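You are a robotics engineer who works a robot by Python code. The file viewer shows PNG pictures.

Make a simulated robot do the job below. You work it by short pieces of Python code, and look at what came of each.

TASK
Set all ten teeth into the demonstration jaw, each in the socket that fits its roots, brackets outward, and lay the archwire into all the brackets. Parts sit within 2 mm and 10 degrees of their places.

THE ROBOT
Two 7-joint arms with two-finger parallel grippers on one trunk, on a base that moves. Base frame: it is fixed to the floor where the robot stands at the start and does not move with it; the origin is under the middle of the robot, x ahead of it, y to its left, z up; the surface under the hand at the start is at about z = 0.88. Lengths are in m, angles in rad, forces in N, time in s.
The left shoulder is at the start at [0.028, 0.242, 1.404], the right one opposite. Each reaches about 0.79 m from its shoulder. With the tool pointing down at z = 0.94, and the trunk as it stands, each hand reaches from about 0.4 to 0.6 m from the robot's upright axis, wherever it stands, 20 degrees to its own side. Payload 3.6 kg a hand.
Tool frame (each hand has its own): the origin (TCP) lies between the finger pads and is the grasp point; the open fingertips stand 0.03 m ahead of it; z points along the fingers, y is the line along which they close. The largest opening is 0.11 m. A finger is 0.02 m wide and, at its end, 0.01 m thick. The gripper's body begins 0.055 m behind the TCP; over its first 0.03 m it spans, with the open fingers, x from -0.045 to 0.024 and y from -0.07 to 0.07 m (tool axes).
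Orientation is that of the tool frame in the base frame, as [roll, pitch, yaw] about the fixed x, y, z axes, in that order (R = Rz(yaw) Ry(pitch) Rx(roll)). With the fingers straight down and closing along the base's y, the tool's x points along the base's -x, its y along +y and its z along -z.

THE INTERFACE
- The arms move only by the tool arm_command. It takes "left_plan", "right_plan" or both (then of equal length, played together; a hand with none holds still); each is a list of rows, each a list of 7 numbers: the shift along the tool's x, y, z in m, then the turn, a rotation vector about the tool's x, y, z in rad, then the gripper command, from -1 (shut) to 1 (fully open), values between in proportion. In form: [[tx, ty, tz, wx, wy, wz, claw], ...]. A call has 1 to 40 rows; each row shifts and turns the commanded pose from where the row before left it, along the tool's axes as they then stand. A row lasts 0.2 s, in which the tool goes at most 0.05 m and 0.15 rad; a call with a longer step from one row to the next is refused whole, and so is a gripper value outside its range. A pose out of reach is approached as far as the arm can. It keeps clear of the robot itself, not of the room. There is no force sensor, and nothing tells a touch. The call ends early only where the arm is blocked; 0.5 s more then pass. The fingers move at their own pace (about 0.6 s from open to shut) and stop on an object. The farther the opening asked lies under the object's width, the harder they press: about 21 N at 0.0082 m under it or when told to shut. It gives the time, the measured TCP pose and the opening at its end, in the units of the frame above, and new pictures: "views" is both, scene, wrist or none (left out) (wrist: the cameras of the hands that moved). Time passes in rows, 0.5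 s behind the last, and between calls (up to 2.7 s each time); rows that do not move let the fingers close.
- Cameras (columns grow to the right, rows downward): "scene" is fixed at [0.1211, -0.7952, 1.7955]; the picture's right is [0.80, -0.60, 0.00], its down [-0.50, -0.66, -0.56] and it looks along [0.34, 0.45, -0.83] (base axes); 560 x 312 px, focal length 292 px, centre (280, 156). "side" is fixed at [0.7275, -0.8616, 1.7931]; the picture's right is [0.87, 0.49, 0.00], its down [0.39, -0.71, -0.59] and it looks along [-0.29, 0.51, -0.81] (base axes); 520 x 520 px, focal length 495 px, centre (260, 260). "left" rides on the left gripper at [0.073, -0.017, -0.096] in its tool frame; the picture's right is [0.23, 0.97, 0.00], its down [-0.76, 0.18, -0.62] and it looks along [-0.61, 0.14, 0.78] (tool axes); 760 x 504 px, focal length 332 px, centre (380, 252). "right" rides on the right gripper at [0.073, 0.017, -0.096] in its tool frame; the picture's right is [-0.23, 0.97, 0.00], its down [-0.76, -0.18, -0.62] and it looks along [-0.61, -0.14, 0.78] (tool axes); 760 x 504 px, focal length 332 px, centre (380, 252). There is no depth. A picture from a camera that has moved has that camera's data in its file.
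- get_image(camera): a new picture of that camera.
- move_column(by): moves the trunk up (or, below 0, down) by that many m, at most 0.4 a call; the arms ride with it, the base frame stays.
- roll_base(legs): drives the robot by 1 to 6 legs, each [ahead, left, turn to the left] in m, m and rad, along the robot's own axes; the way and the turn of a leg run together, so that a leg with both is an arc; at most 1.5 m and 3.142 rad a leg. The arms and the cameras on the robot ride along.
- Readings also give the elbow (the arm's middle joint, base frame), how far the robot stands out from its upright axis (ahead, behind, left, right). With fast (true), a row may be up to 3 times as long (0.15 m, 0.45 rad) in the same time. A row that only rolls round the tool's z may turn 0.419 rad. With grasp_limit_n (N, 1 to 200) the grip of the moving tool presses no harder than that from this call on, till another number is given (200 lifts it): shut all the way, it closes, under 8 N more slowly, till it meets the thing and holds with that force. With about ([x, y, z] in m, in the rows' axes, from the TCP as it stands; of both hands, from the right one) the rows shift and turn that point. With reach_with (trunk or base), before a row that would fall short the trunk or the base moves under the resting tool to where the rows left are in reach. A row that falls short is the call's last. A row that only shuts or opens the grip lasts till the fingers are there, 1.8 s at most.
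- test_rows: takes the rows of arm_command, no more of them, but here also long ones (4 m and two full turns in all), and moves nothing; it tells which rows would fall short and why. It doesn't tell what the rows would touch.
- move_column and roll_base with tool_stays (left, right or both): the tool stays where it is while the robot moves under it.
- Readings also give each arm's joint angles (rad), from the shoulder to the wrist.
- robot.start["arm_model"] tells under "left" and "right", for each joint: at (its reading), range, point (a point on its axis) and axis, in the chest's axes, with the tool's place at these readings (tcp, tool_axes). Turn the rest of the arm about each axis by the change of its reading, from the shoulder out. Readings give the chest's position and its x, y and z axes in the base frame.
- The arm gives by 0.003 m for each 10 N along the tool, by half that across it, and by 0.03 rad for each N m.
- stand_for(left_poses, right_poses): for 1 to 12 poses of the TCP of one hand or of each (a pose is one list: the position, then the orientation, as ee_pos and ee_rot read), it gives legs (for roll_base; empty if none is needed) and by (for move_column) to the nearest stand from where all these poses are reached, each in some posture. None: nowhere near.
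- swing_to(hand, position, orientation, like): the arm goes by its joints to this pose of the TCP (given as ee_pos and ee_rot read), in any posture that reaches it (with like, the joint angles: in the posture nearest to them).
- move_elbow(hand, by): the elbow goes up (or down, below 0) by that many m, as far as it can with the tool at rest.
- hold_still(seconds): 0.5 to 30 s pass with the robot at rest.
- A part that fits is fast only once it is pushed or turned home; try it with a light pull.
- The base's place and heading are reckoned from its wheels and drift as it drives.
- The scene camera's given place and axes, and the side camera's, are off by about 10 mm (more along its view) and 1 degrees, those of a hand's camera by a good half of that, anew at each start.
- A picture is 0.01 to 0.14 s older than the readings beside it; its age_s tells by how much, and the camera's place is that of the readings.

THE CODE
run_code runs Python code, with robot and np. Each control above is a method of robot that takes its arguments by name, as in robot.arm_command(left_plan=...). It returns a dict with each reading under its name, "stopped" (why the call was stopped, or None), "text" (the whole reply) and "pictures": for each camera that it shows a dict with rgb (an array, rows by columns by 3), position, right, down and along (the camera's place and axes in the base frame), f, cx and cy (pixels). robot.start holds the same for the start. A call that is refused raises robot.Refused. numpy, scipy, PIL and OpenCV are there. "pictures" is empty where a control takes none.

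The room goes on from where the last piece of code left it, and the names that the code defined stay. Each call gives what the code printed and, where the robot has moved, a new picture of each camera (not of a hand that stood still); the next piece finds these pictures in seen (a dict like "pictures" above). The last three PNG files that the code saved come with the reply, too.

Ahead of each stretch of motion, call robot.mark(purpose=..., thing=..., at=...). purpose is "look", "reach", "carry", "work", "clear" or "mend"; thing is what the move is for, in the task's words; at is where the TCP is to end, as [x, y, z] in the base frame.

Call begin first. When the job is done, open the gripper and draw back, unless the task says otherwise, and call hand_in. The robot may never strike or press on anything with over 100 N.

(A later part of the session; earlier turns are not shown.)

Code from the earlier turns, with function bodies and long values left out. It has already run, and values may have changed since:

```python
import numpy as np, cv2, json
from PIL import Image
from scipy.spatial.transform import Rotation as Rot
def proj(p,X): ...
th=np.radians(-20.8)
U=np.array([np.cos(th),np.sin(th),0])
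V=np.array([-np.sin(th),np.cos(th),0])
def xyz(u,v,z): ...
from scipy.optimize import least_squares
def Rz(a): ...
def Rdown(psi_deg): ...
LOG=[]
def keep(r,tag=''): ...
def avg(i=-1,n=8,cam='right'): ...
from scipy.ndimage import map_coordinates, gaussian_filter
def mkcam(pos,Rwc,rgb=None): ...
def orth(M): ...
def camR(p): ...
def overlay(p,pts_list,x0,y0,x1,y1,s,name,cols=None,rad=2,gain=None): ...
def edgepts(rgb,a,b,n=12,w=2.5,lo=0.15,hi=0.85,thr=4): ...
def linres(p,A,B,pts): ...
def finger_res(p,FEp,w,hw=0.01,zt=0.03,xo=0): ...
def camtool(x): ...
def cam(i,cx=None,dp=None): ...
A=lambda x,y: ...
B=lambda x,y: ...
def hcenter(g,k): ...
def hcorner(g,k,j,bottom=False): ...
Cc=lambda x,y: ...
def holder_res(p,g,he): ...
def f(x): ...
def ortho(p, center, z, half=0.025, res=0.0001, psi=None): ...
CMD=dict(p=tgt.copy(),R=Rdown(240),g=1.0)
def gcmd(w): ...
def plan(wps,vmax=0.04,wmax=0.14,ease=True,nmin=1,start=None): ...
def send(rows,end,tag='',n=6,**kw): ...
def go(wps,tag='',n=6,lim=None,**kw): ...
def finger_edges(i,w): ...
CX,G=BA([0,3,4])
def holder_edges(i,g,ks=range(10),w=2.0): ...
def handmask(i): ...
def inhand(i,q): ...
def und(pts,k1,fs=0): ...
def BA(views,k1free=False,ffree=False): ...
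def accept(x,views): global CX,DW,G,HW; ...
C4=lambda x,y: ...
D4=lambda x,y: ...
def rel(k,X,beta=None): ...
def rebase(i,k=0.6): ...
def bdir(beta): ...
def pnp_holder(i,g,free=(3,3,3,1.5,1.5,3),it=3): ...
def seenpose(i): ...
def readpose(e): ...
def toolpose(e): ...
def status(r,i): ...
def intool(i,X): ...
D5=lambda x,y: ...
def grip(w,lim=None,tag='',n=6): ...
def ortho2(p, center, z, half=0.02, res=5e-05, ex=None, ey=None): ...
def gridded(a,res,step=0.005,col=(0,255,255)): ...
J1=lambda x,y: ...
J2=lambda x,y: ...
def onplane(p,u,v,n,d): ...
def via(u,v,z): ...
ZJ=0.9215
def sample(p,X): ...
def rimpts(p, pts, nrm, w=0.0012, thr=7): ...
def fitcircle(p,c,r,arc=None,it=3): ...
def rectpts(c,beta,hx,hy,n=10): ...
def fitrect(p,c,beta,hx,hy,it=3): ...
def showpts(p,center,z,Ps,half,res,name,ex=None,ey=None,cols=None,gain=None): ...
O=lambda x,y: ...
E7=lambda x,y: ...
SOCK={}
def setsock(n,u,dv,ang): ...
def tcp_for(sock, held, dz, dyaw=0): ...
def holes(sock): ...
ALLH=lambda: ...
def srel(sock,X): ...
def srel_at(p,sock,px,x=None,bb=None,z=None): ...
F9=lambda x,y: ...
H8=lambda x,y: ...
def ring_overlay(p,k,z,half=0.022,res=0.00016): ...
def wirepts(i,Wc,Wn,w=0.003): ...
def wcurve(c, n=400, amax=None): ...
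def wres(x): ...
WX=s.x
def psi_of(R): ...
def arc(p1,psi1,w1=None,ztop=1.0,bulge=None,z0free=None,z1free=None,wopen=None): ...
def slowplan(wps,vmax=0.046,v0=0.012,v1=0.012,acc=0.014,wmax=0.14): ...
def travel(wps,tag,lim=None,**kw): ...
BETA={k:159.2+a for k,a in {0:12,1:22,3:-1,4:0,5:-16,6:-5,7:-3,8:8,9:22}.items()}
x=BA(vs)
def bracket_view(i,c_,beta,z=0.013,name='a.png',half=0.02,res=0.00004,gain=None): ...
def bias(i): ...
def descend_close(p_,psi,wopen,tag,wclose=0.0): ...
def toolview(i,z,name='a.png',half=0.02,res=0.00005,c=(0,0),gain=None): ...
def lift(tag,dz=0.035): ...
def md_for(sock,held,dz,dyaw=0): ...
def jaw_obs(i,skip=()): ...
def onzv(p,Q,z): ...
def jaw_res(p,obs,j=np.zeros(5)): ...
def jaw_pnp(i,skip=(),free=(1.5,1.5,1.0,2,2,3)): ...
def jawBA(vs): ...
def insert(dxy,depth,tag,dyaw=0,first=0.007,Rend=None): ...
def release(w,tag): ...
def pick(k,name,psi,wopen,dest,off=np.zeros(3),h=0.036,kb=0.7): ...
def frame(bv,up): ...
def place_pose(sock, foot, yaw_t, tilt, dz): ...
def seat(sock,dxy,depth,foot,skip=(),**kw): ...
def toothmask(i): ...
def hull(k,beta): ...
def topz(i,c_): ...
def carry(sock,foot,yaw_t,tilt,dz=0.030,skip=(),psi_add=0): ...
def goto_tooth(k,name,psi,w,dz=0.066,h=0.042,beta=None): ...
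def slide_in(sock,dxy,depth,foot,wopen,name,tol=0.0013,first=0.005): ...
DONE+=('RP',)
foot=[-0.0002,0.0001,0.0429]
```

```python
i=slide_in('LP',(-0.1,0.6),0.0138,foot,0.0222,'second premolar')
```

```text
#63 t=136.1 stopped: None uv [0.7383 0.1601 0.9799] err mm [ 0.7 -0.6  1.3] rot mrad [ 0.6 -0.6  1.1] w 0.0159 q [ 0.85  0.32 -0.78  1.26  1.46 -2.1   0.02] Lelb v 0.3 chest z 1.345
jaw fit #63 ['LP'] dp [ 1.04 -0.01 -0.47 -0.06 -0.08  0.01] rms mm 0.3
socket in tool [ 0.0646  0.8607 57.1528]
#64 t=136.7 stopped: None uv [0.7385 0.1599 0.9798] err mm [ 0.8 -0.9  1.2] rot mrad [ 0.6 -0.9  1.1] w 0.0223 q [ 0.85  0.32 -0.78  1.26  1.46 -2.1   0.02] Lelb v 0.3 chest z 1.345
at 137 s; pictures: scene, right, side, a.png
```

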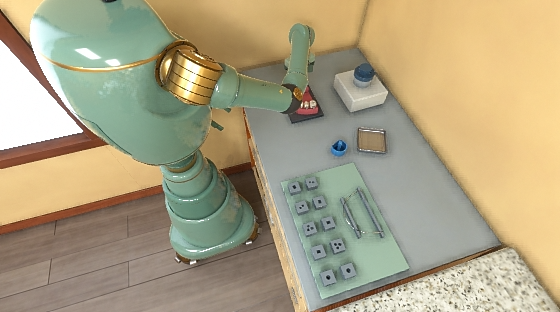

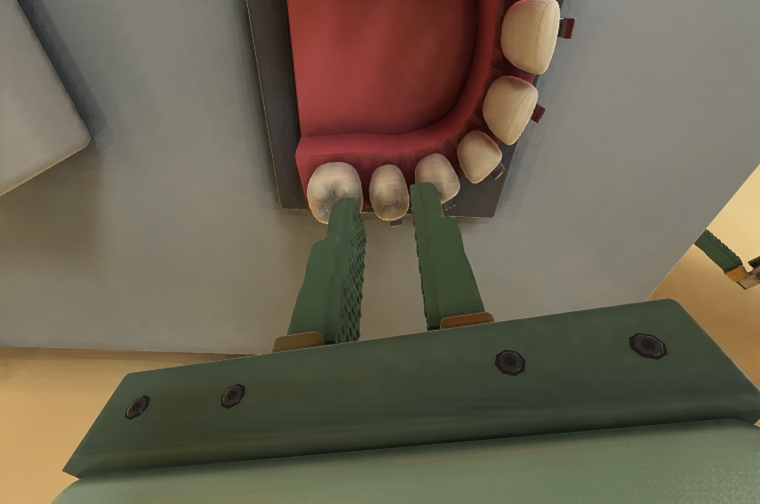

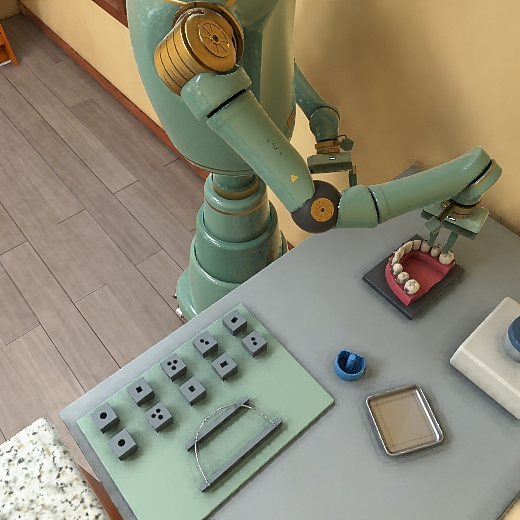

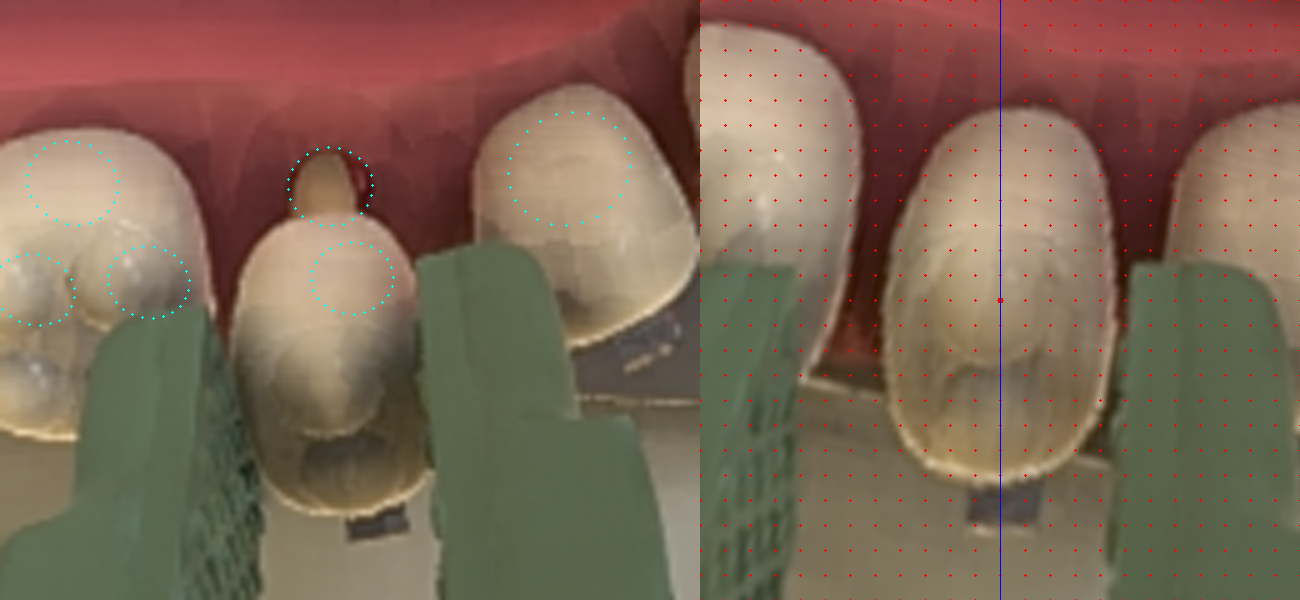

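```python
DONE+=('LP',)
for k in(37,43,49,55,61): pnp_holder(k,G)
def wshape(c,n=120,amax=1.98):
    a=np.linspace(-amax,amax,n);s=(a/2)**2;r=60+c[0]*s+c[1]*s**2+c[2]*s**3+c[3]*s**4
    return np.c_[60-r*np.cos(a),r*np.sin(a),0*a]*1e-3
def wworld(x,n=120):
    C=wshape(x[4:],n);return xyz(x[0]*1e-3,x[1]*1e-3,x[3]*1e-3)+C@Rz(th+x[2]*1e-3).T
def wdetect(p,X,mask=None,w=5):
    # centre of the wire across its projected line: it differs from both sides' background
    Q=proj(p,X);T=np.gradient(Q,axis=0);T/=np.linalg.norm(T,axis=1)[:,None];N=np.c_[-T[:,1],T[:,0]];im=p['rgb'].astype(np.float32);out=[];idx=[]
    dist=np.linalg.norm(X-p['position'],axis=1)
    for k in range(len(X)):
        q=Q[k]
        if not(9<q[0]<751 and 9<q[1]<495): continue
        if mask is not None and (mask[int(q[1]),int(q[0])] or mask[int(q[1]+6*N[k,1]),int(q[0]+6*N[k,0])] or mask[int(q[1]-6*N[k,1]),int(q[0]-6*N[k,0])]): continue
        Qr=proj(p,X[k]+0.0011*np.cross((X[k]-p['position'])/dist[k],(X[min(k+1,len(X)-1)]-X[max(k-1,0)])/np.linalg.norm(X[min(k+1,len(X)-1)]-X[max(k-1,0)])));hw=max(abs((Qr-q)@N[k]),1.0)
        t=np.arange(-w-hw-2,w+hw+2,.25);P=q+t[:,None,None]*N[k]+np.array([-1,0,1.])[None,:,None]*T[k]-.5
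        C=np.stack([map_coordinates(im[...,c],[P[...,1],P[...,0]],order=1,mode='nearest').mean(1) for c in range(3)],-1)
        n=int(round(hw*4));sc_=np.zeros(len(t))
        for j in range(n+6,len(t)-n-6):
            l=C[j-n-6:j-n-1].mean(0);r=C[j+n+2:j+n+7].mean(0);il=C[j-n+1:j].mean(0);ir=C[j+1:j+n].mean(0)
            f_=lambda a,b:np.linalg.norm(a-b)+2*((a[0]-a[1])-(b[0]-b[1]))
            sc_[j]=np.sqrt(max(f_(il,l),0)*max(f_(ir,r),0))
        j=sc_.argmax()
        if sc_[j]<18: continue
        ww=np.clip(sc_-.7*sc_[j],0,None)*(np.abs(t-t[j])<1.5);out.append(q+N[k]*(ww@t)/ww.sum());idx.append(k)
    return np.array(out).reshape(-1,2),np.array(idx,int)
def curve_res(p,X,Q):
    C=proj(p,X);d=np.linalg.norm(Q[:,None]-C[None],axis=2);j=np.clip(d.argmin(1),1,len(C)-2);T=C[j+1]-C[j-1];T/=np.linalg.norm(T,axis=1)[:,None]
    return (Q-C[j])[:,0]*-T[:,1]+(Q-C[j])[:,1]*T[:,0]
WV=[3,4,5,7,11,23,25,29,31,35,37,41,43,49,53,55];x=WX.copy();x[1]=-422.7;x[2]=0
for it in range(3):
    WO={k:wdetect(cam(k),wworld(x,100),handmask(k),w=4 if it==0 else 2.5)[0] for k in WV}
    def f(x):
        X=wworld(x,500);return np.concatenate([curve_res(cam(k),X,Q) for k,Q in WO.items() if len(Q)])/0.5
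    s=least_squares(f,x,loss='cauchy');x=s.x;print(x,np.median(np.abs(s.fun))*.5,len(s.fun))
WX=x.copy()
for k in(7,37,55,3): overlay(cam(k),[WO[k]],0,0,760,400,1,None)
Image.fromarray(np.concatenate([np.concatenate([showpts(cam(k),xyz(0.745,-0.422,0),WX[3]*1e-3,[wworld(WX,60)],0.085,0.00026,None,cols=[(255,0,0)]) for k in ks],1) for ks in((7,23),(55,41))],0)).save('a.png')
```

```text
Traceback (most recent call last):
  File "code85", line 3, in <module>
    for k in(37,43,49,55,61): pnp_holder(k,G)
                              ~~~~~~~~~~^^^^^
  File "code28", line 4, in pnp_holder
    HE[i]=holder_edges(i,g,w=4 if k_==0 and it>2 else 2)
          ~~~~~~~~~~~~^^^^^^^^^^^^^^^^^^^^^^^^^^^^^^^^^^
  File "code25", line 20, in holder_edges
    s1=im[int(q[1]+3*nr[1]),int(q[0]+3*nr[0])];s2=im[int(q[1]-3*nr[1]),int(q[0]-3*nr[0])]
       ~~^^^^^^^^^^^^^^^^^^^^^^^^^^^^^^^^^^^^^
IndexError: index 761 is out of bounds for axis 1 with size 760
at 137 s; pictures: none, as the robot has not moved
```

```python
_edgepts=edgepts
def edgepts(*a,**k):
    P=_edgepts(*a,**k);return P[(P[:,0]>4)&(P[:,0]<755)&(P[:,1]>4)&(P[:,1]<499)]
for k in(37,43,49,55,61): pnp_holder(k,G)
def wshape(c,n=120,amax=1.98):
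    a=np.linspace(-amax,amax,n);s=(a/2)**2;r=60+c[0]*s+c[1]*s**2+c[2]*s**3+c[3]*s**4
    return np.c_[60-r*np.cos(a),r*np.sin(a),0*a]*1e-3
def wworld(x,n=120):
    C=wshape(x[4:],n);return xyz(x[0]*1e-3,x[1]*1e-3,x[3]*1e-3)+C@Rz(th+x[2]*1e-3).T
def wdetect(p,X,mask=None,w=5,thr=18):
    Q=proj(p,X);T=np.gradient(Q,axis=0);T/=np.linalg.norm(T,axis=1)[:,None];N=np.c_[-T[:,1],T[:,0]];im=p['rgb'].astype(np.float32);out=[];idx=[]
    dist=np.linalg.norm(X-p['position'],axis=1);TX=np.gradient(X,axis=0)
    for k in range(len(X)):
        q=Q[k]
        if not(9<q[0]<751 and 9<q[1]<495): continue
        if mask is not None and (mask[int(q[1]),int(q[0])] or mask[int(q[1]+6*N[k,1]),int(q[0]+6*N[k,0])] or mask[int(q[1]-6*N[k,1]),int(q[0]-6*N[k,0])]): continue
        sd_=np.cross(X[k]-p['position'],TX[k]);Qr=proj(p,X[k]+0.0011*sd_/np.linalg.norm(sd_));hw=max(abs((Qr-q)@N[k]),1.0)
        t=np.arange(-w-hw-2,w+hw+2,.25);P=q+t[:,None,None]*N[k]+np.array([-1,0,1.])[None,:,None]*T[k]-.5
        C=np.stack([map_coordinates(im[...,c],[P[...,1],P[...,0]],order=1,mode='nearest').mean(1) for c in range(3)],-1)
        n=int(round(hw*4));sc_=np.zeros(len(t))
        f_=lambda a,b:np.linalg.norm(a-b)+2*((a[0]-a[1])-(b[0]-b[1]))
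        for j in range(n+6,len(t)-n-6):
            sc_[j]=np.sqrt(max(f_(C[j-n+1:j].mean(0),C[j-n-6:j-n-1].mean(0)),0)*max(f_(C[j+1:j+n].mean(0),C[j+n+2:j+n+7].mean(0)),0))
        j=sc_.argmax()
        if sc_[j]<thr: continue
        ww=np.clip(sc_-.7*sc_[j],0,None)*(np.abs(t-t[j])<1.5);out.append(q+N[k]*(ww@t)/ww.sum());idx.append(k)
    return np.array(out).reshape(-1,2),np.array(idx,int)
def curve_res(p,X,Q):
    C=proj(p,X);d=np.linalg.norm(Q[:,None]-C[None],axis=2);j=np.clip(d.argmin(1),1,len(C)-2);T=C[j+1]-C[j-1];T/=np.linalg.norm(T,axis=1)[:,None]
    return (Q-C[j])[:,0]*-T[:,1]+(Q-C[j])[:,1]*T[:,0]
WV=[3,4,5,7,11,23,25,29,31,35,37,41,43,49,53,55];x=WX.copy();x[1]=-422.7;x[2]=0
for it in range(3):
    WO={k:wdetect(cam(k),wworld(x,100),handmask(k),w=4 if it==0 else 2.5)[0] for k in WV}
    def f(x):
        X=wworld(x,500);return np.concatenate([curve_res(cam(k),X,Q) for k,Q in WO.items() if len(Q)])/0.5
    s=least_squares(f,x,loss='cauchy');x=s.x;print(x,np.median(np.abs(s.fun))*.5,len(s.fun))
WX=x.copy()
Image.fromarray(np.concatenate([np.concatenate([showpts(cam(k),xyz(0.745,-0.422,0),WX[3]*1e-3,[wworld(WX,60)],0.085,0.00026,None,cols=[(255,0,0)]) for k in ks],1) for ks in((7,23),(55,41))],0)).save('a.png')
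```

```text
[ 696.8763 -422.3156  -10.0275  905.6339   29.8249  -68.4839   96.5501  -35.3614] 0.25361088603686227 768
[ 696.888  -422.3259   -9.8828  905.6233   29.819   -68.3177   96.1509  -35.124 ] 0.2513444340884543 767
[ 696.8878 -422.326    -9.8817  905.6234   29.8135  -68.2908   96.1119  -35.1075] 0.25173272978690603 767
at 137 s; pictures: a.png
```

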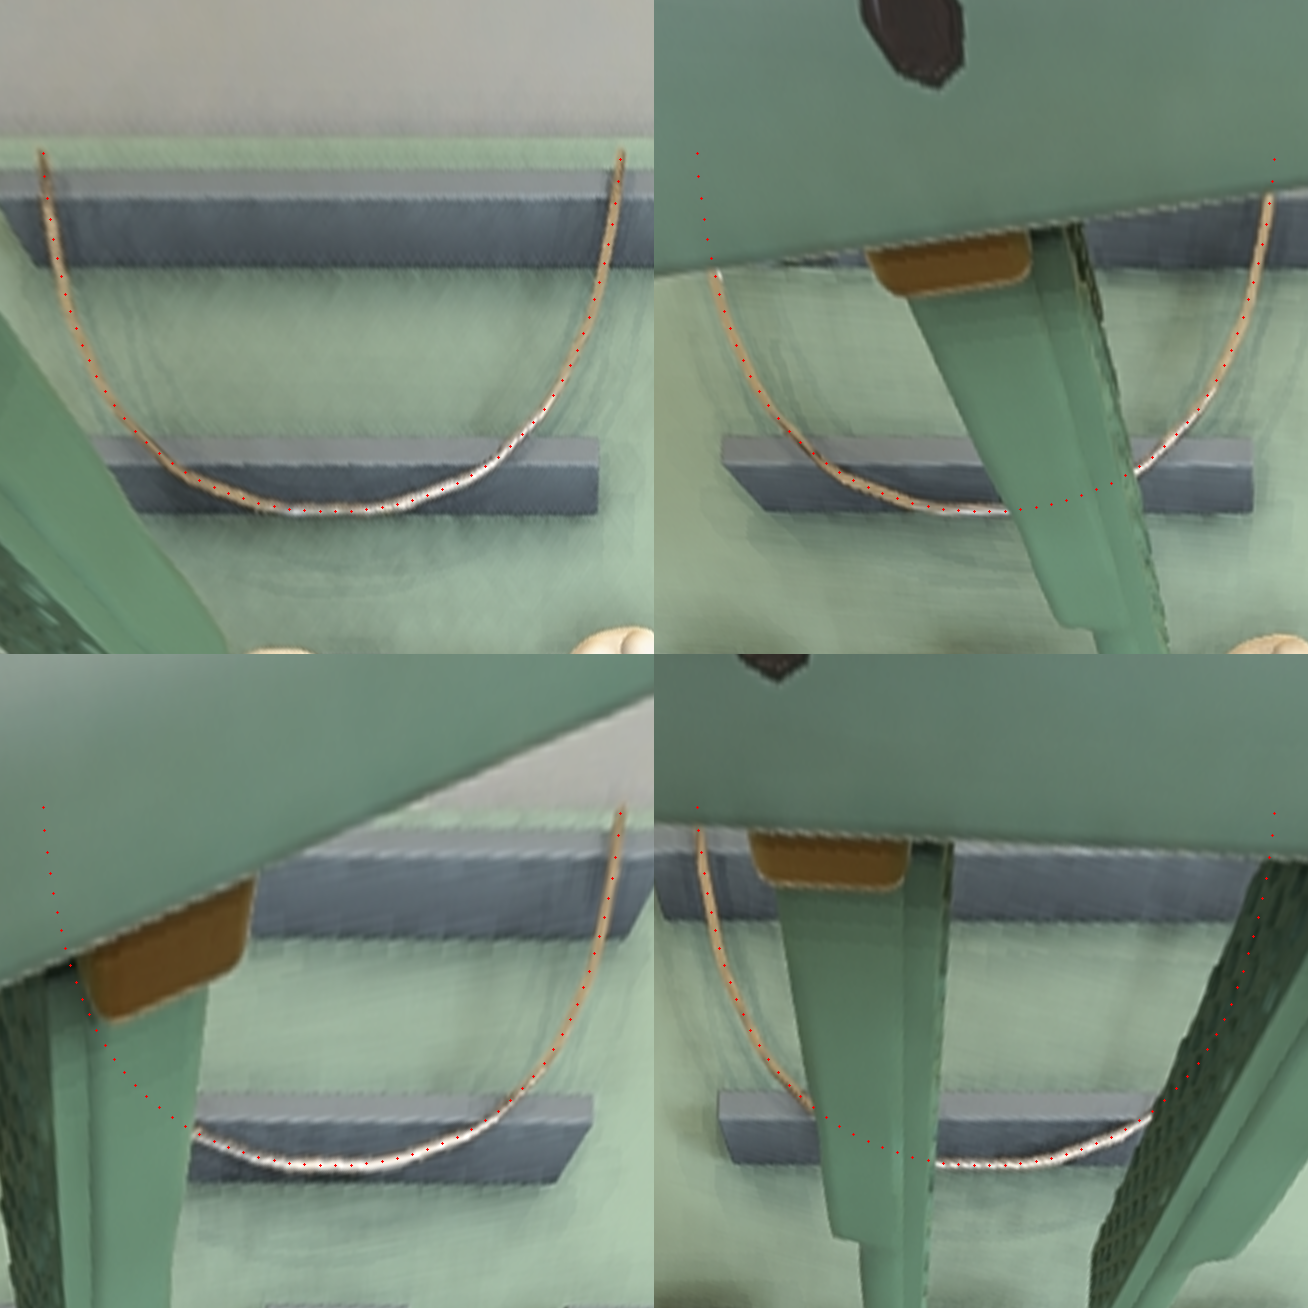

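```python
def Rwire(alpha,yaw=0.0):
    Rg=Rz(yaw);u_,v_=Rg@U,Rg@V;a=np.radians(alpha);z_=np.sin(a)*u_-np.cos(a)*np.array([0,0,1.]);x_=-v_;return np.c_[x_,np.cross(z_,x_),z_]
APEX=xyz(WX[0]*1e-3,WX[1]*1e-3,WX[3]*1e-3);RW=Rwire(25,-0.007);GRIPW=np.array([0,0.0008,0.026])
pgw=APEX-RW@GRIPW;prew=pgw-RW[:,2]*0.025
def arcR(p1,R1,w1,**kw):
    ps=psi_of(R1);w=arc(p1,ps,w1,**kw);dR=Rot.from_matrix(R1@Rdown(ps).T).as_rotvec();dR0=Rot.from_matrix(CMD['R']@Rdown(psi_of(CMD['R'])).T).as_rotvec()
    P=np.array([CMD['p']]+[q[0] for q in w]);h=np.cumsum(np.linalg.norm(np.diff(P[:,:2],axis=0),axis=1));h/=h[-1]
    return [(p_,Rot.from_rotvec(dR*s+dR0*(1-s)).as_matrix()@R_,g_) for s,(p_,R_,g_) in zip(h,w)]
robot.mark(purpose='reach',thing='archwire',at=pgw.tolist())
i=travel(arcR(prew,RW,0.012,ztop=1.0,z0free=0.986,z1free=0.965),'pre wire',v1=0.008)
if i:
    print(pnp_holder(i,G),'bias',bias(i)*1e3,'apex in tool',intool(i,APEX)*1e3)
    overlay(cam(i),[wworld(WX,60)],0,0,760,400,1.8,'a.png',rad=1)
```

```text
#65 t=140.7 stopped: None uv [ 0.6759 -0.4221  0.952 ] err mm [-0.1  0.2 -0.2] rot mrad [-1.2 -1.2 -2.9] w 0.0124 q [ 0.73  1.87 -1.89  1.82 -0.04 -0.22  0.6 ] Lelb v 0.306 chest z 1.3464
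(array([ 1.0493, -0.6949,  0.7007, -2.7955, -2.0929,  0.2129]), np.float64(0.5650863349705394), 97) bias [ 0.991  -0.6311  0.6241] apex in tool [-0.348   2.2917 51.0701]
at 141 s; pictures: scene, right, side, a.png
```

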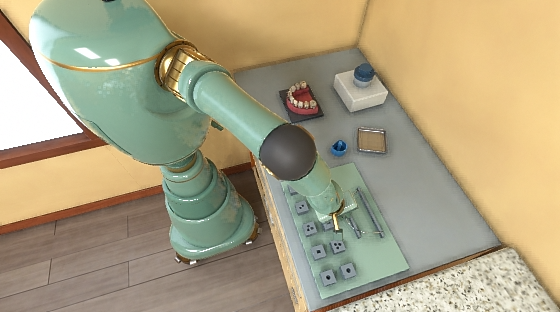

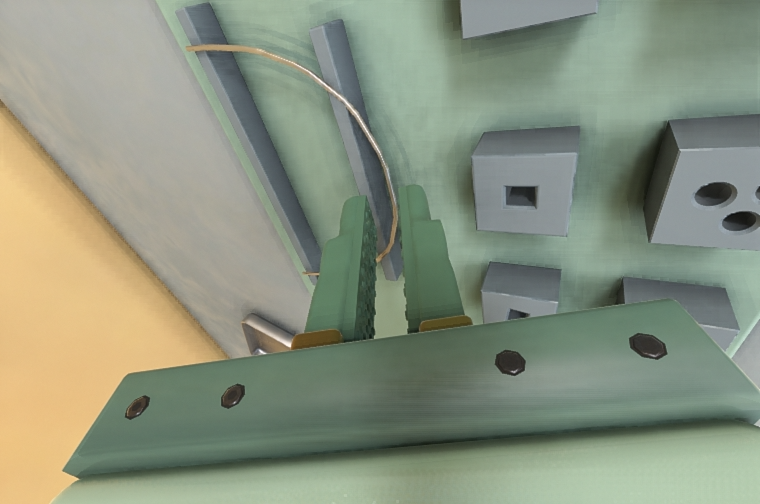

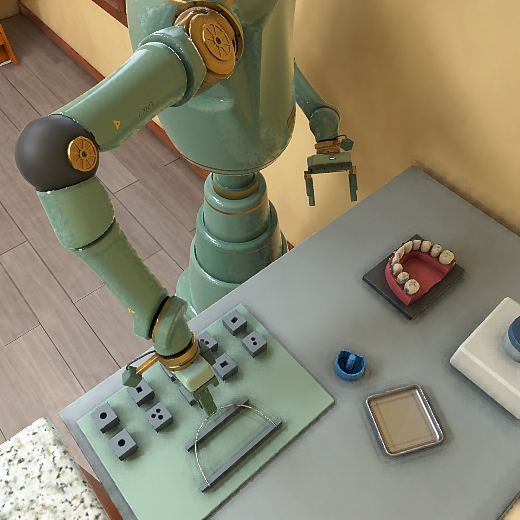

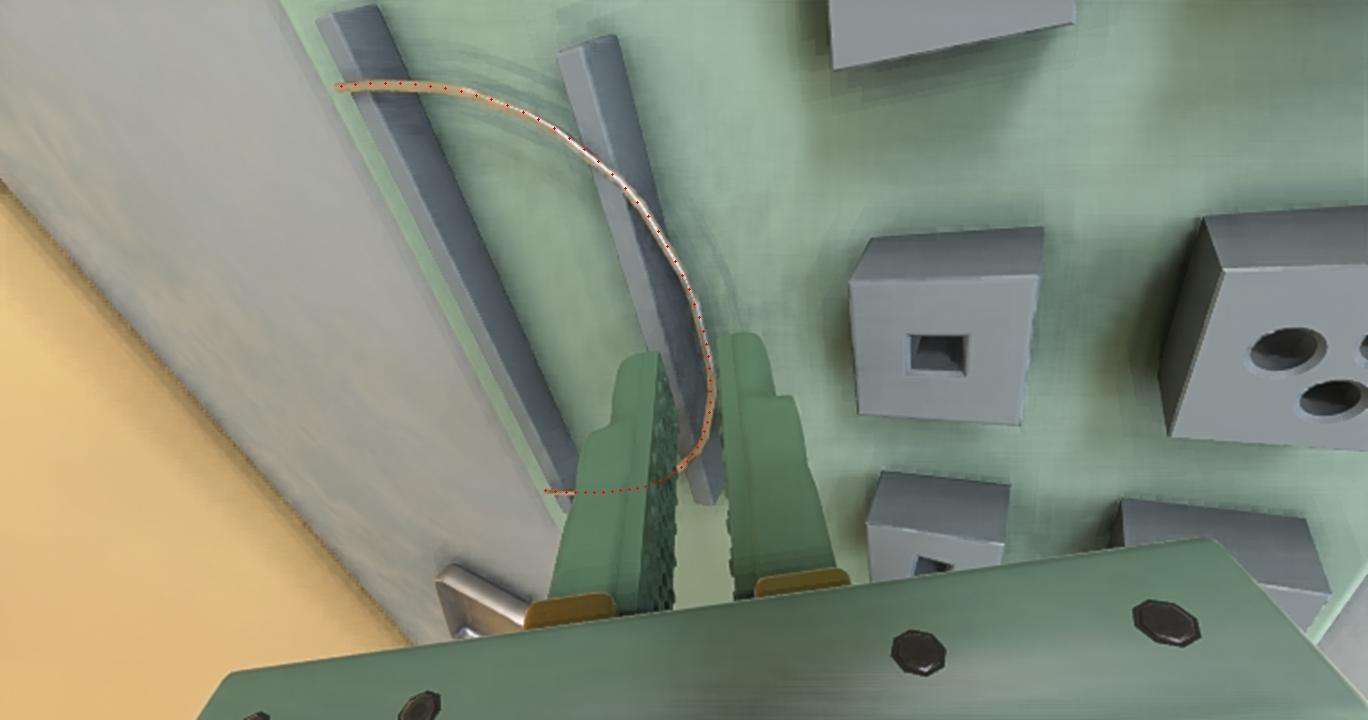

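```python
WC=WX[4:].copy()
def wire_tool(w,n=120):
    # w: apex (mm) in the tool frame, then pitch, roll, yaw (deg) from the pose at picking
    R0=RW.T@Rz(th-0.007);Rr=Rot.from_euler('yxz',np.radians(w[3:6])).as_matrix()
    return w[:3]*1e-3+wshape(WC,n)@(R0@Rr).T,R0@Rr
def fit_wire_tool(i,w0,sig,wins=(4,2.5,2),ends=None,thr=18):
    p=camtool(CX);p['rgb']=LOG[i]['p']['rgb'];w=np.array(w0,float)
    m=np.zeros((504,760),np.uint8);wd=LOG[i]['w']
    for sg in(-1,1):
        X=np.array([[x,sg*(wd/2+dy),z] for x in(-.0105,.0105) for z,dy in((.0305,0),(.0305,.0105),(.008,.0105),(.003,.015),(-.05,.019),(-.05,0))]);cv2.fillConvexPoly(m,cv2.convexHull(proj(p,X).astype(np.int32)),1)
    cv2.fillConvexPoly(m,np.array([[0,388],[760,284],[760,504],[0,504]],np.int32),1)
    for win in wins:
        Q,_=wdetect(p,wire_tool(w,140)[0],m,w=win,thr=thr)
        def f(w):
            X=wire_tool(w,600)[0];r=[curve_res(p,X,Q)/0.5,(w-w0)/np.array(sig)]
            if ends: r+=[(proj(p,X[j])-q)/0.7 for j,q in ends]
            return np.concatenate(r)
        s=least_squares(f,w,loss='soft_l1');w=s.x
    print('wire in tool',w.round(2),'+-',np.sqrt(np.diag(np.linalg.inv(s.jac.T@s.jac))).round(2),len(Q),'pts, median px',(np.median(np.abs(s.fun[:len(Q)]))*.5).round(2))
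    return w,Q,p
w65,Q,p=fit_wire_tool(65,np.r_[intool(65,APEX)*1e3,0,0,0],(1,1,1,.3,.3,.5))
d=w65[:3]*1e-3-GRIPW;print(d*1e3)
robot.mark(purpose='reach',thing='archwire',at=(CMD['p']+CMD['R']@d).tolist())
rows,end=slowplan([(CMD['p']+CMD['R']@np.array([d[0],d[1],0.012]),None,None),(CMD['p']+CMD['R']@d,None,None)],v0=0.008,v1=0.004,acc=0.004,vmax=0.01)
i=send(rows,end,'at wire');print(pnp_holder(i,G),'apex in tool',intool(i,APEX)*1e3)
w66,Q,p=fit_wire_tool(i,np.r_[intool(i,APEX)*1e3,0,0,0],(1,1,1,.3,.3,.5))
overlay(p,[wire_tool(w66,100)[0]],300,130,460,300,6,'a.png',rad=1)
```

```text
wire in tool [-0.42  2.38 50.11  0.38 -0.04  0.06] +- [0.51 0.08 0.34 0.27 0.21 0.29] 82 pts, median px 0.31
[-0.424   1.5768 24.1052]
#66 t=141.7 stopped: None uv [ 0.6843 -0.4209  0.9302] err mm [-0.2  1.   0.5] rot mrad [-1.4 -0.6 -4.1] w 0.0124 q [ 0.8   1.8  -1.97  1.75 -0.08 -0.23  0.64] Lelb v 0.3 chest z 1.3464
(array([ 0.7552,  0.1001,  1.3329, -6.4511,  0.2437, -3.815 ]), np.float64(0.5409434476116448), 69) apex in tool [ 0.9185  0.3649 28.1124]
wire in tool [ 0.87  0.1  27.51  0.17  0.05 -0.01] +- [0.5  0.06 0.28 0.22 0.18 0.29] 98 pts, median px 0.36
at 142 s; pictures: scene, right, side, a.png
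```

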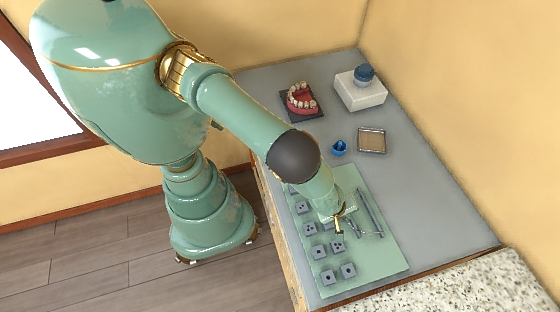

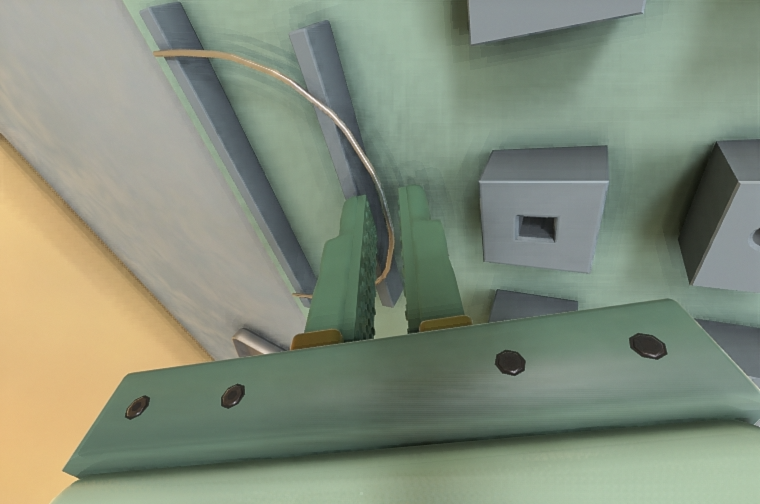

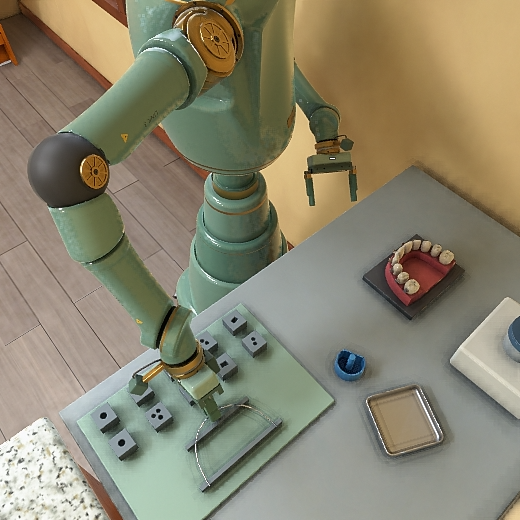

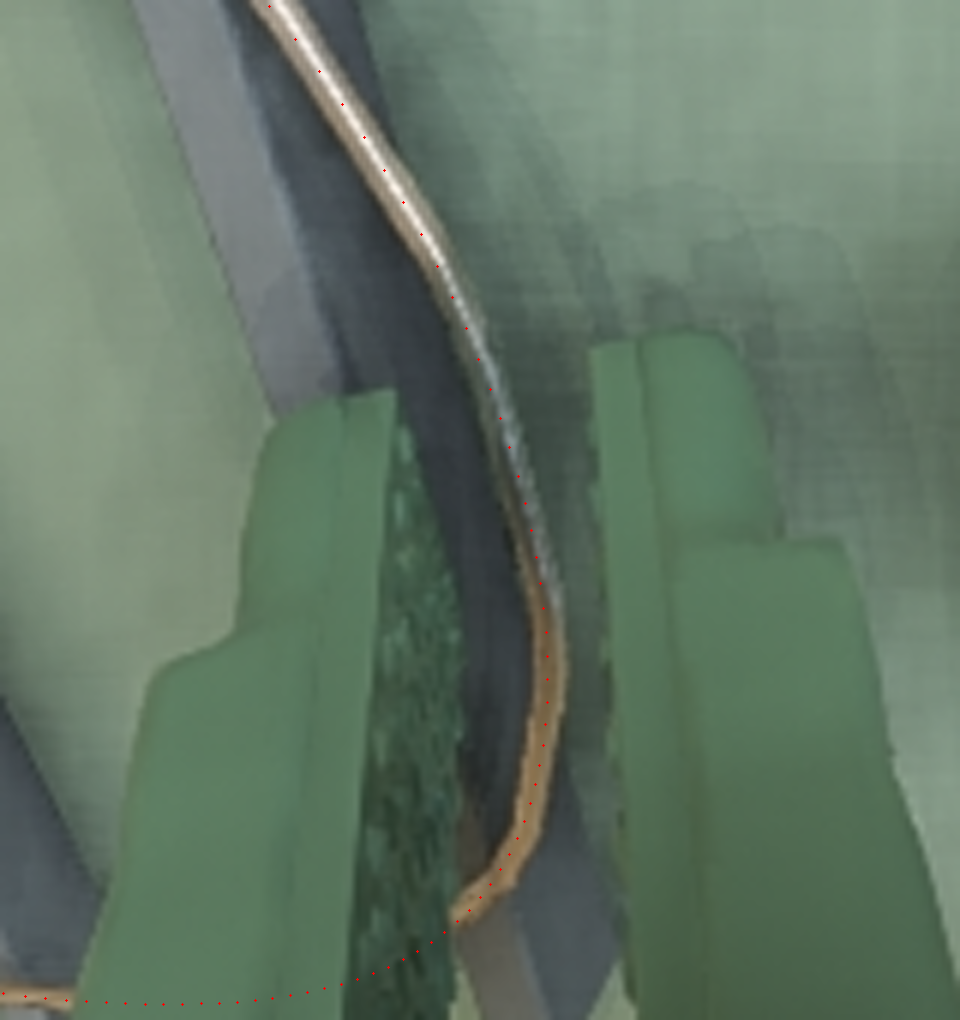

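```python
dd=[0.0003,-0.0005,0.0022];g0=gcmd(0.012)
rows=[dd+[0,0,0,g0],[0,0,0,0,0,0,g0],[0,0,0,0,0,0,gcmd(0.0065)],[0,0,0,0,0,0,-1.0]]
end=dict(p=CMD['p']+CMD['R']@np.array(dd),R=CMD['R'],g=-1.0)
i=send(rows,end,'closed wire');print(pnp_holder(i,G),'apex in tool',intool(i,APEX)*1e3)
w67,Q,p=fit_wire_tool(i,np.r_[intool(i,APEX)*1e3*[1,0,1],0,0,0],(1,.5,1,2,1,1),wins=(6,3,2))
overlay(p,[wire_tool(w67,100)[0],Q],100,0,480,340,3,'a.png',rad=1)
```

```text
#67 t=142.7 stopped: None uv [ 0.6857 -0.4235  0.9293] err mm [-1.  -1.1  1.4] rot mrad [-2.6 -0.5 -3.5] w 0.0016 q [ 0.8   1.8  -1.97  1.74 -0.08 -0.22  0.64] Lelb v 0.301 chest z 1.3464
(array([ 0.6563, -0.1465,  1.1706, -5.6647,  0.8709, -5.3312]), np.float64(0.5584856442789081), 77) apex in tool [-0.5571  0.9366 26.0741]
wire in tool [ 0.13  0.44 25.72 -0.45 -0.23  0.16] +- [0.86 0.23 0.74 0.55 0.33 0.46] 72 pts, median px 0.32
at 143 s; pictures: scene, right, side, a.png
```

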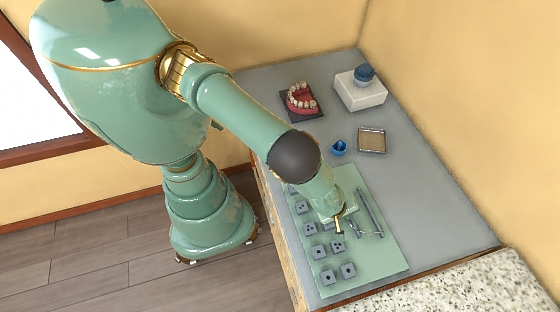

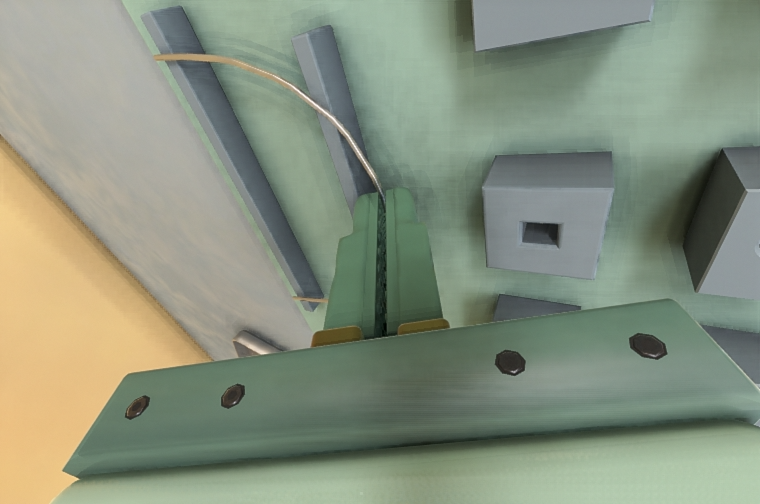

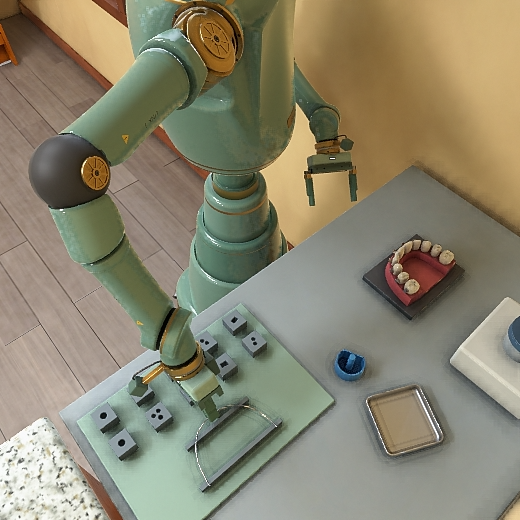

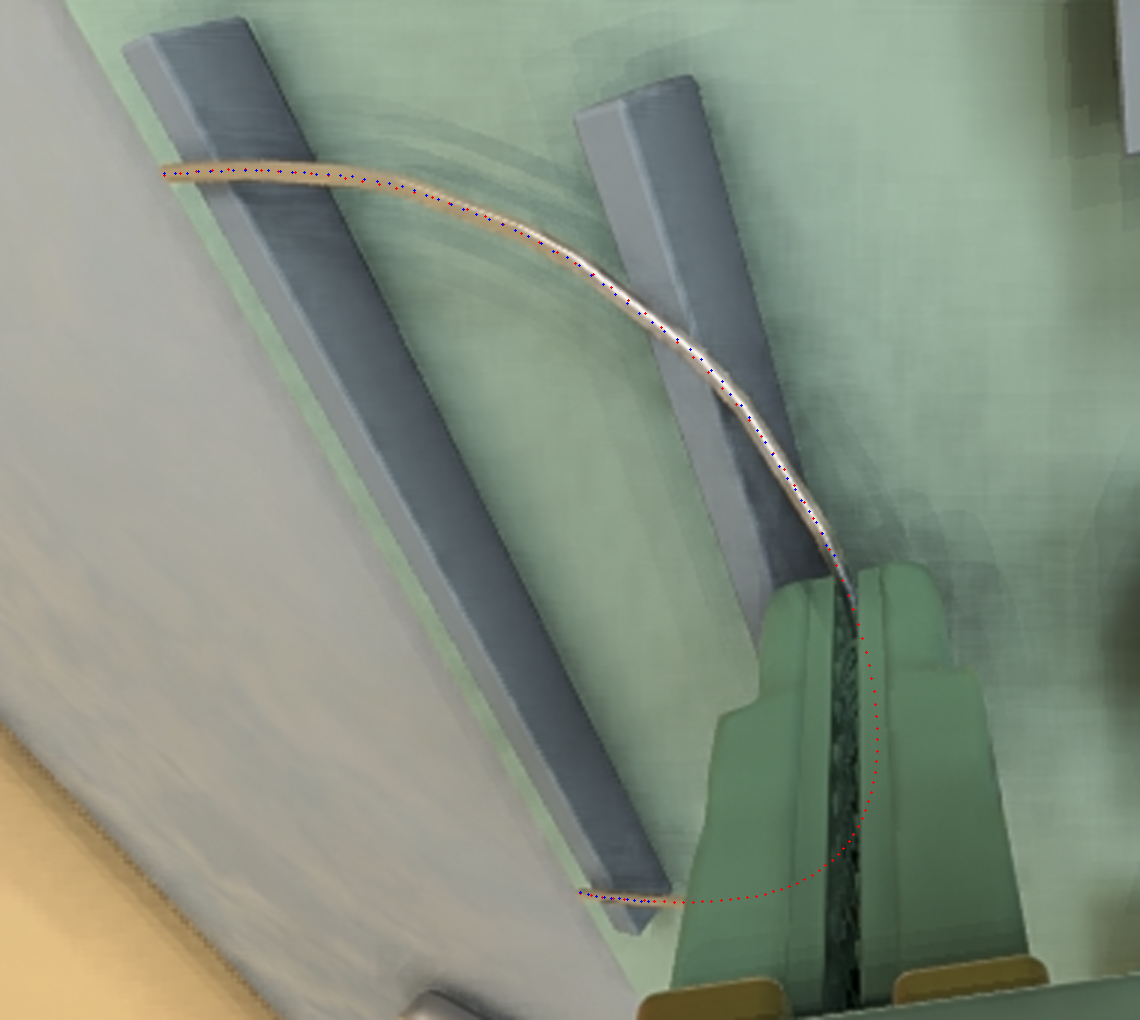

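```python
robot.mark(purpose='carry',thing='archwire',at=xyz(0.677,0.106,0.976).tolist())
rows,end=slowplan([(CMD['p']+[0,0,0.03],None,None)],v0=0.005,v1=0.008,acc=0.005);i=send(rows,end,'lift wire')
w68,Q,p=fit_wire_tool(i,w67,(.5,.3,.5,4,1,1),wins=(10,4,2))
overlay(p,[wire_tool(w68,100)[0],Q],100,0,480,340,3,'a.png',rad=1)
```

```text
#68 t=144.0 stopped: None uv [ 0.6853 -0.4211  0.9593] err mm [-0.4  1.3  1.4] rot mrad [-1.4  0.6 -4.2] w 0.0016 q [ 0.63  1.88 -1.78  1.82  0.03 -0.21  0.55] Lelb v 0.3 chest z 1.3464
wire in tool [ 0.45  0.52 25.88 -0.72 -0.33  0.22] +- [0.55 0.15 0.45 0.41 0.24 0.3 ] 72 pts, median px 0.29
at 144 s; pictures: scene, right, side, a.png
```

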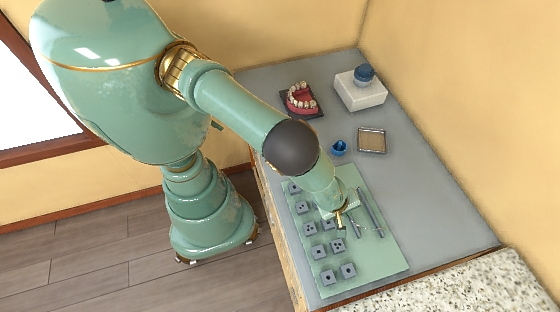

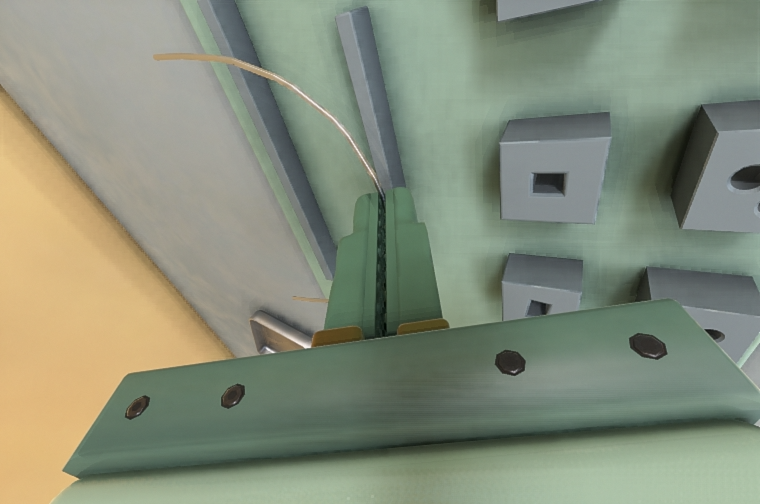

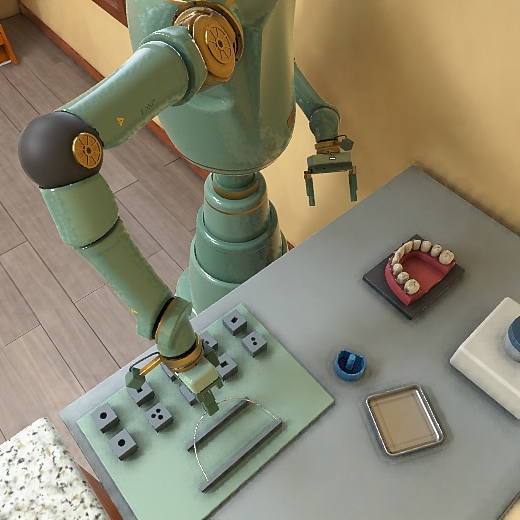

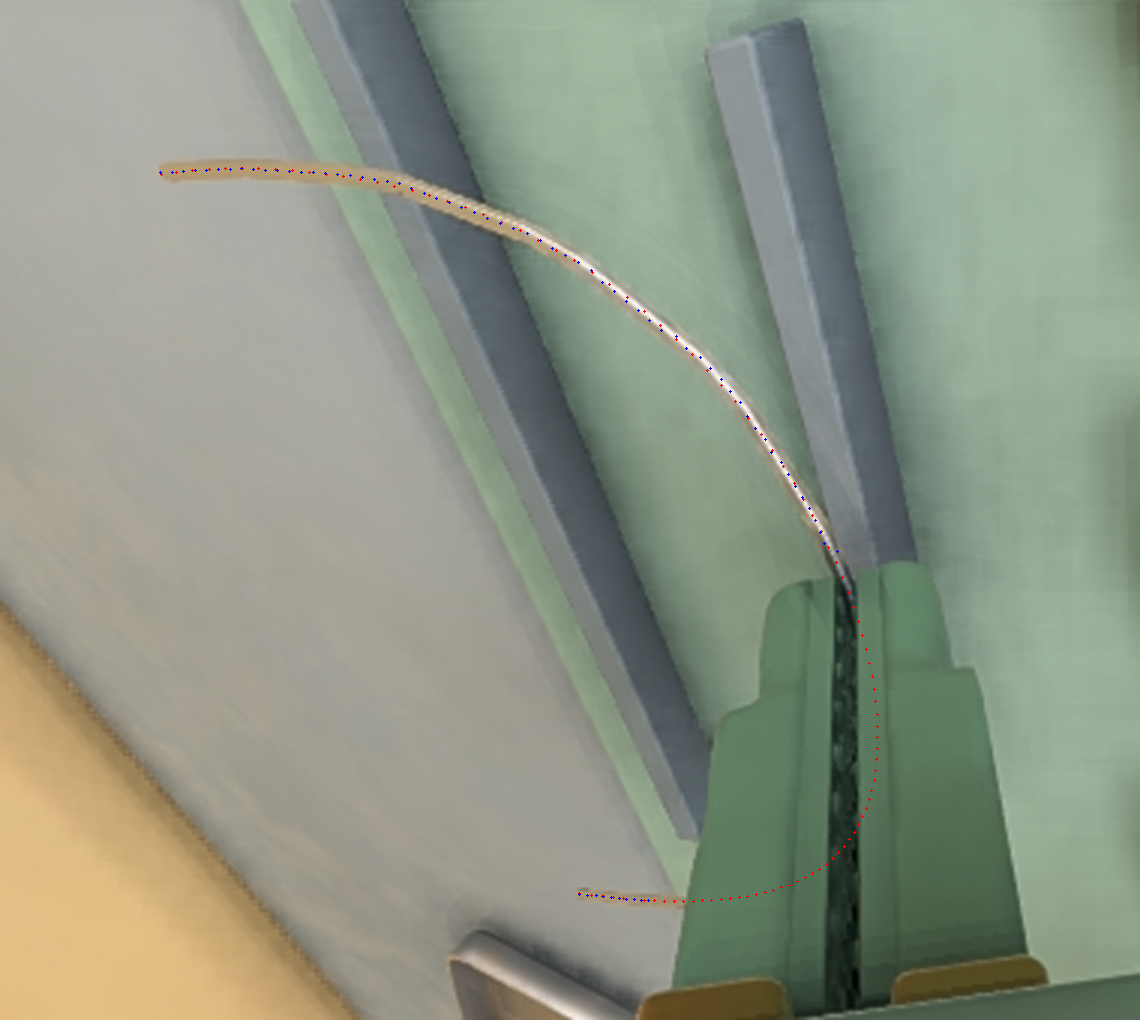

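```python
def relplane(i,k,beta,px,x): 
    c_=hcenter(G,k)[0];n=bdir(beta+90);return rel(k,onplane(cam(i),*px,n,c_@n+x*1e-3),beta)
B5=lambda x,y:(400+x/13,190+y/13)
for nm,px,x_ in(('floor near in',(165,165),3),('floor near out',(292,140),3),('floor far in',(192,315),-3),('floor far out',(312,297),-3),('lip top near',(353,212),3),('lip top far',(372,355),-3),('plate top near',(147,200),4.3),('plate top far',(190,440),-4.3),('bottom near',(300,100),3)):
    print(nm,relplane(5,2,138.8,B5(*px),x_-0.3))
PL={'1':7.4,'2':7.0,'C':9.0,'P':10.6,'M':13.3}
def slots(z=0.0095,off=2.3): return {k:c_+bdir(bt)*(PL[k[1]]+off)*1e-3+[0,0,z] for k,(c_,bt) in SOCK.items()}
def wire_at(x,n=400): return xyz(x[0]*1e-3,x[1]*1e-3,ZJ+0.0095)+wshape(WC,n)@Rz(th+x[2]*1e-3).T
def radial(X):
    o={}
    for k,(c_,bt) in SOCK.items():
        d=X-c_;xs=d@bdir(bt+90);bs=d@bdir(bt);m=(bs>0)&(bs<0.03)&(np.abs(xs)<0.012);j=np.argsort(xs[m])
        o[k]=(np.interp(0,xs[m][j],bs[m][j])*1e3-PL[k[1]],np.interp(0,xs[m][j],d[m][j][:,2])*1e3)
    return o
s=least_squares(lambda x:np.array([v[0]-x[3] for v in radial(wire_at(x)).values()]),[681,106,-4,2.3]);SEAT=s.x;print(SEAT,{k:round(v[0],1) for k,v in radial(wire_at(SEAT)).items()})
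overlay(cam(58),[wire_at(SEAT,200)],290,110,560,300,4.5,'a.png',rad=1,gain=0.8)
overlay(cam(40),[wire_at(SEAT,200)],280,130,560,320,4.5,'b.png',rad=1,gain=0.8)
```

```text
floor near in [14.3  2.7  9.1]
floor near out [18.5  2.7  9. ]
floor far in [14.4 -3.3  8.9]
floor far out [18.4 -3.3  9.1]
lip top near [20.   2.7 14.1]
lip top far [20.  -3.3 13.2]
plate top near [13.7  4.  13.3]
plate top far [13.7 -4.6 14.4]
bottom near [19.   2.7  6.5]
[679.591  106.1295  -4.0014   2.6333] {'LM': np.float64(2.7), 'RM': np.float64(2.7), 'LP': np.float64(2.5), 'RP': np.float64(2.5), 'LC': np.float64(2.7), 'RC': np.float64(2.7), 'L2': np.float64(2.2), 'R2': np.float64(2.2), 'L1': np.float64(2.9), 'R1': np.float64(2.9)}
at 144 s; pictures: a.png, b.png
```

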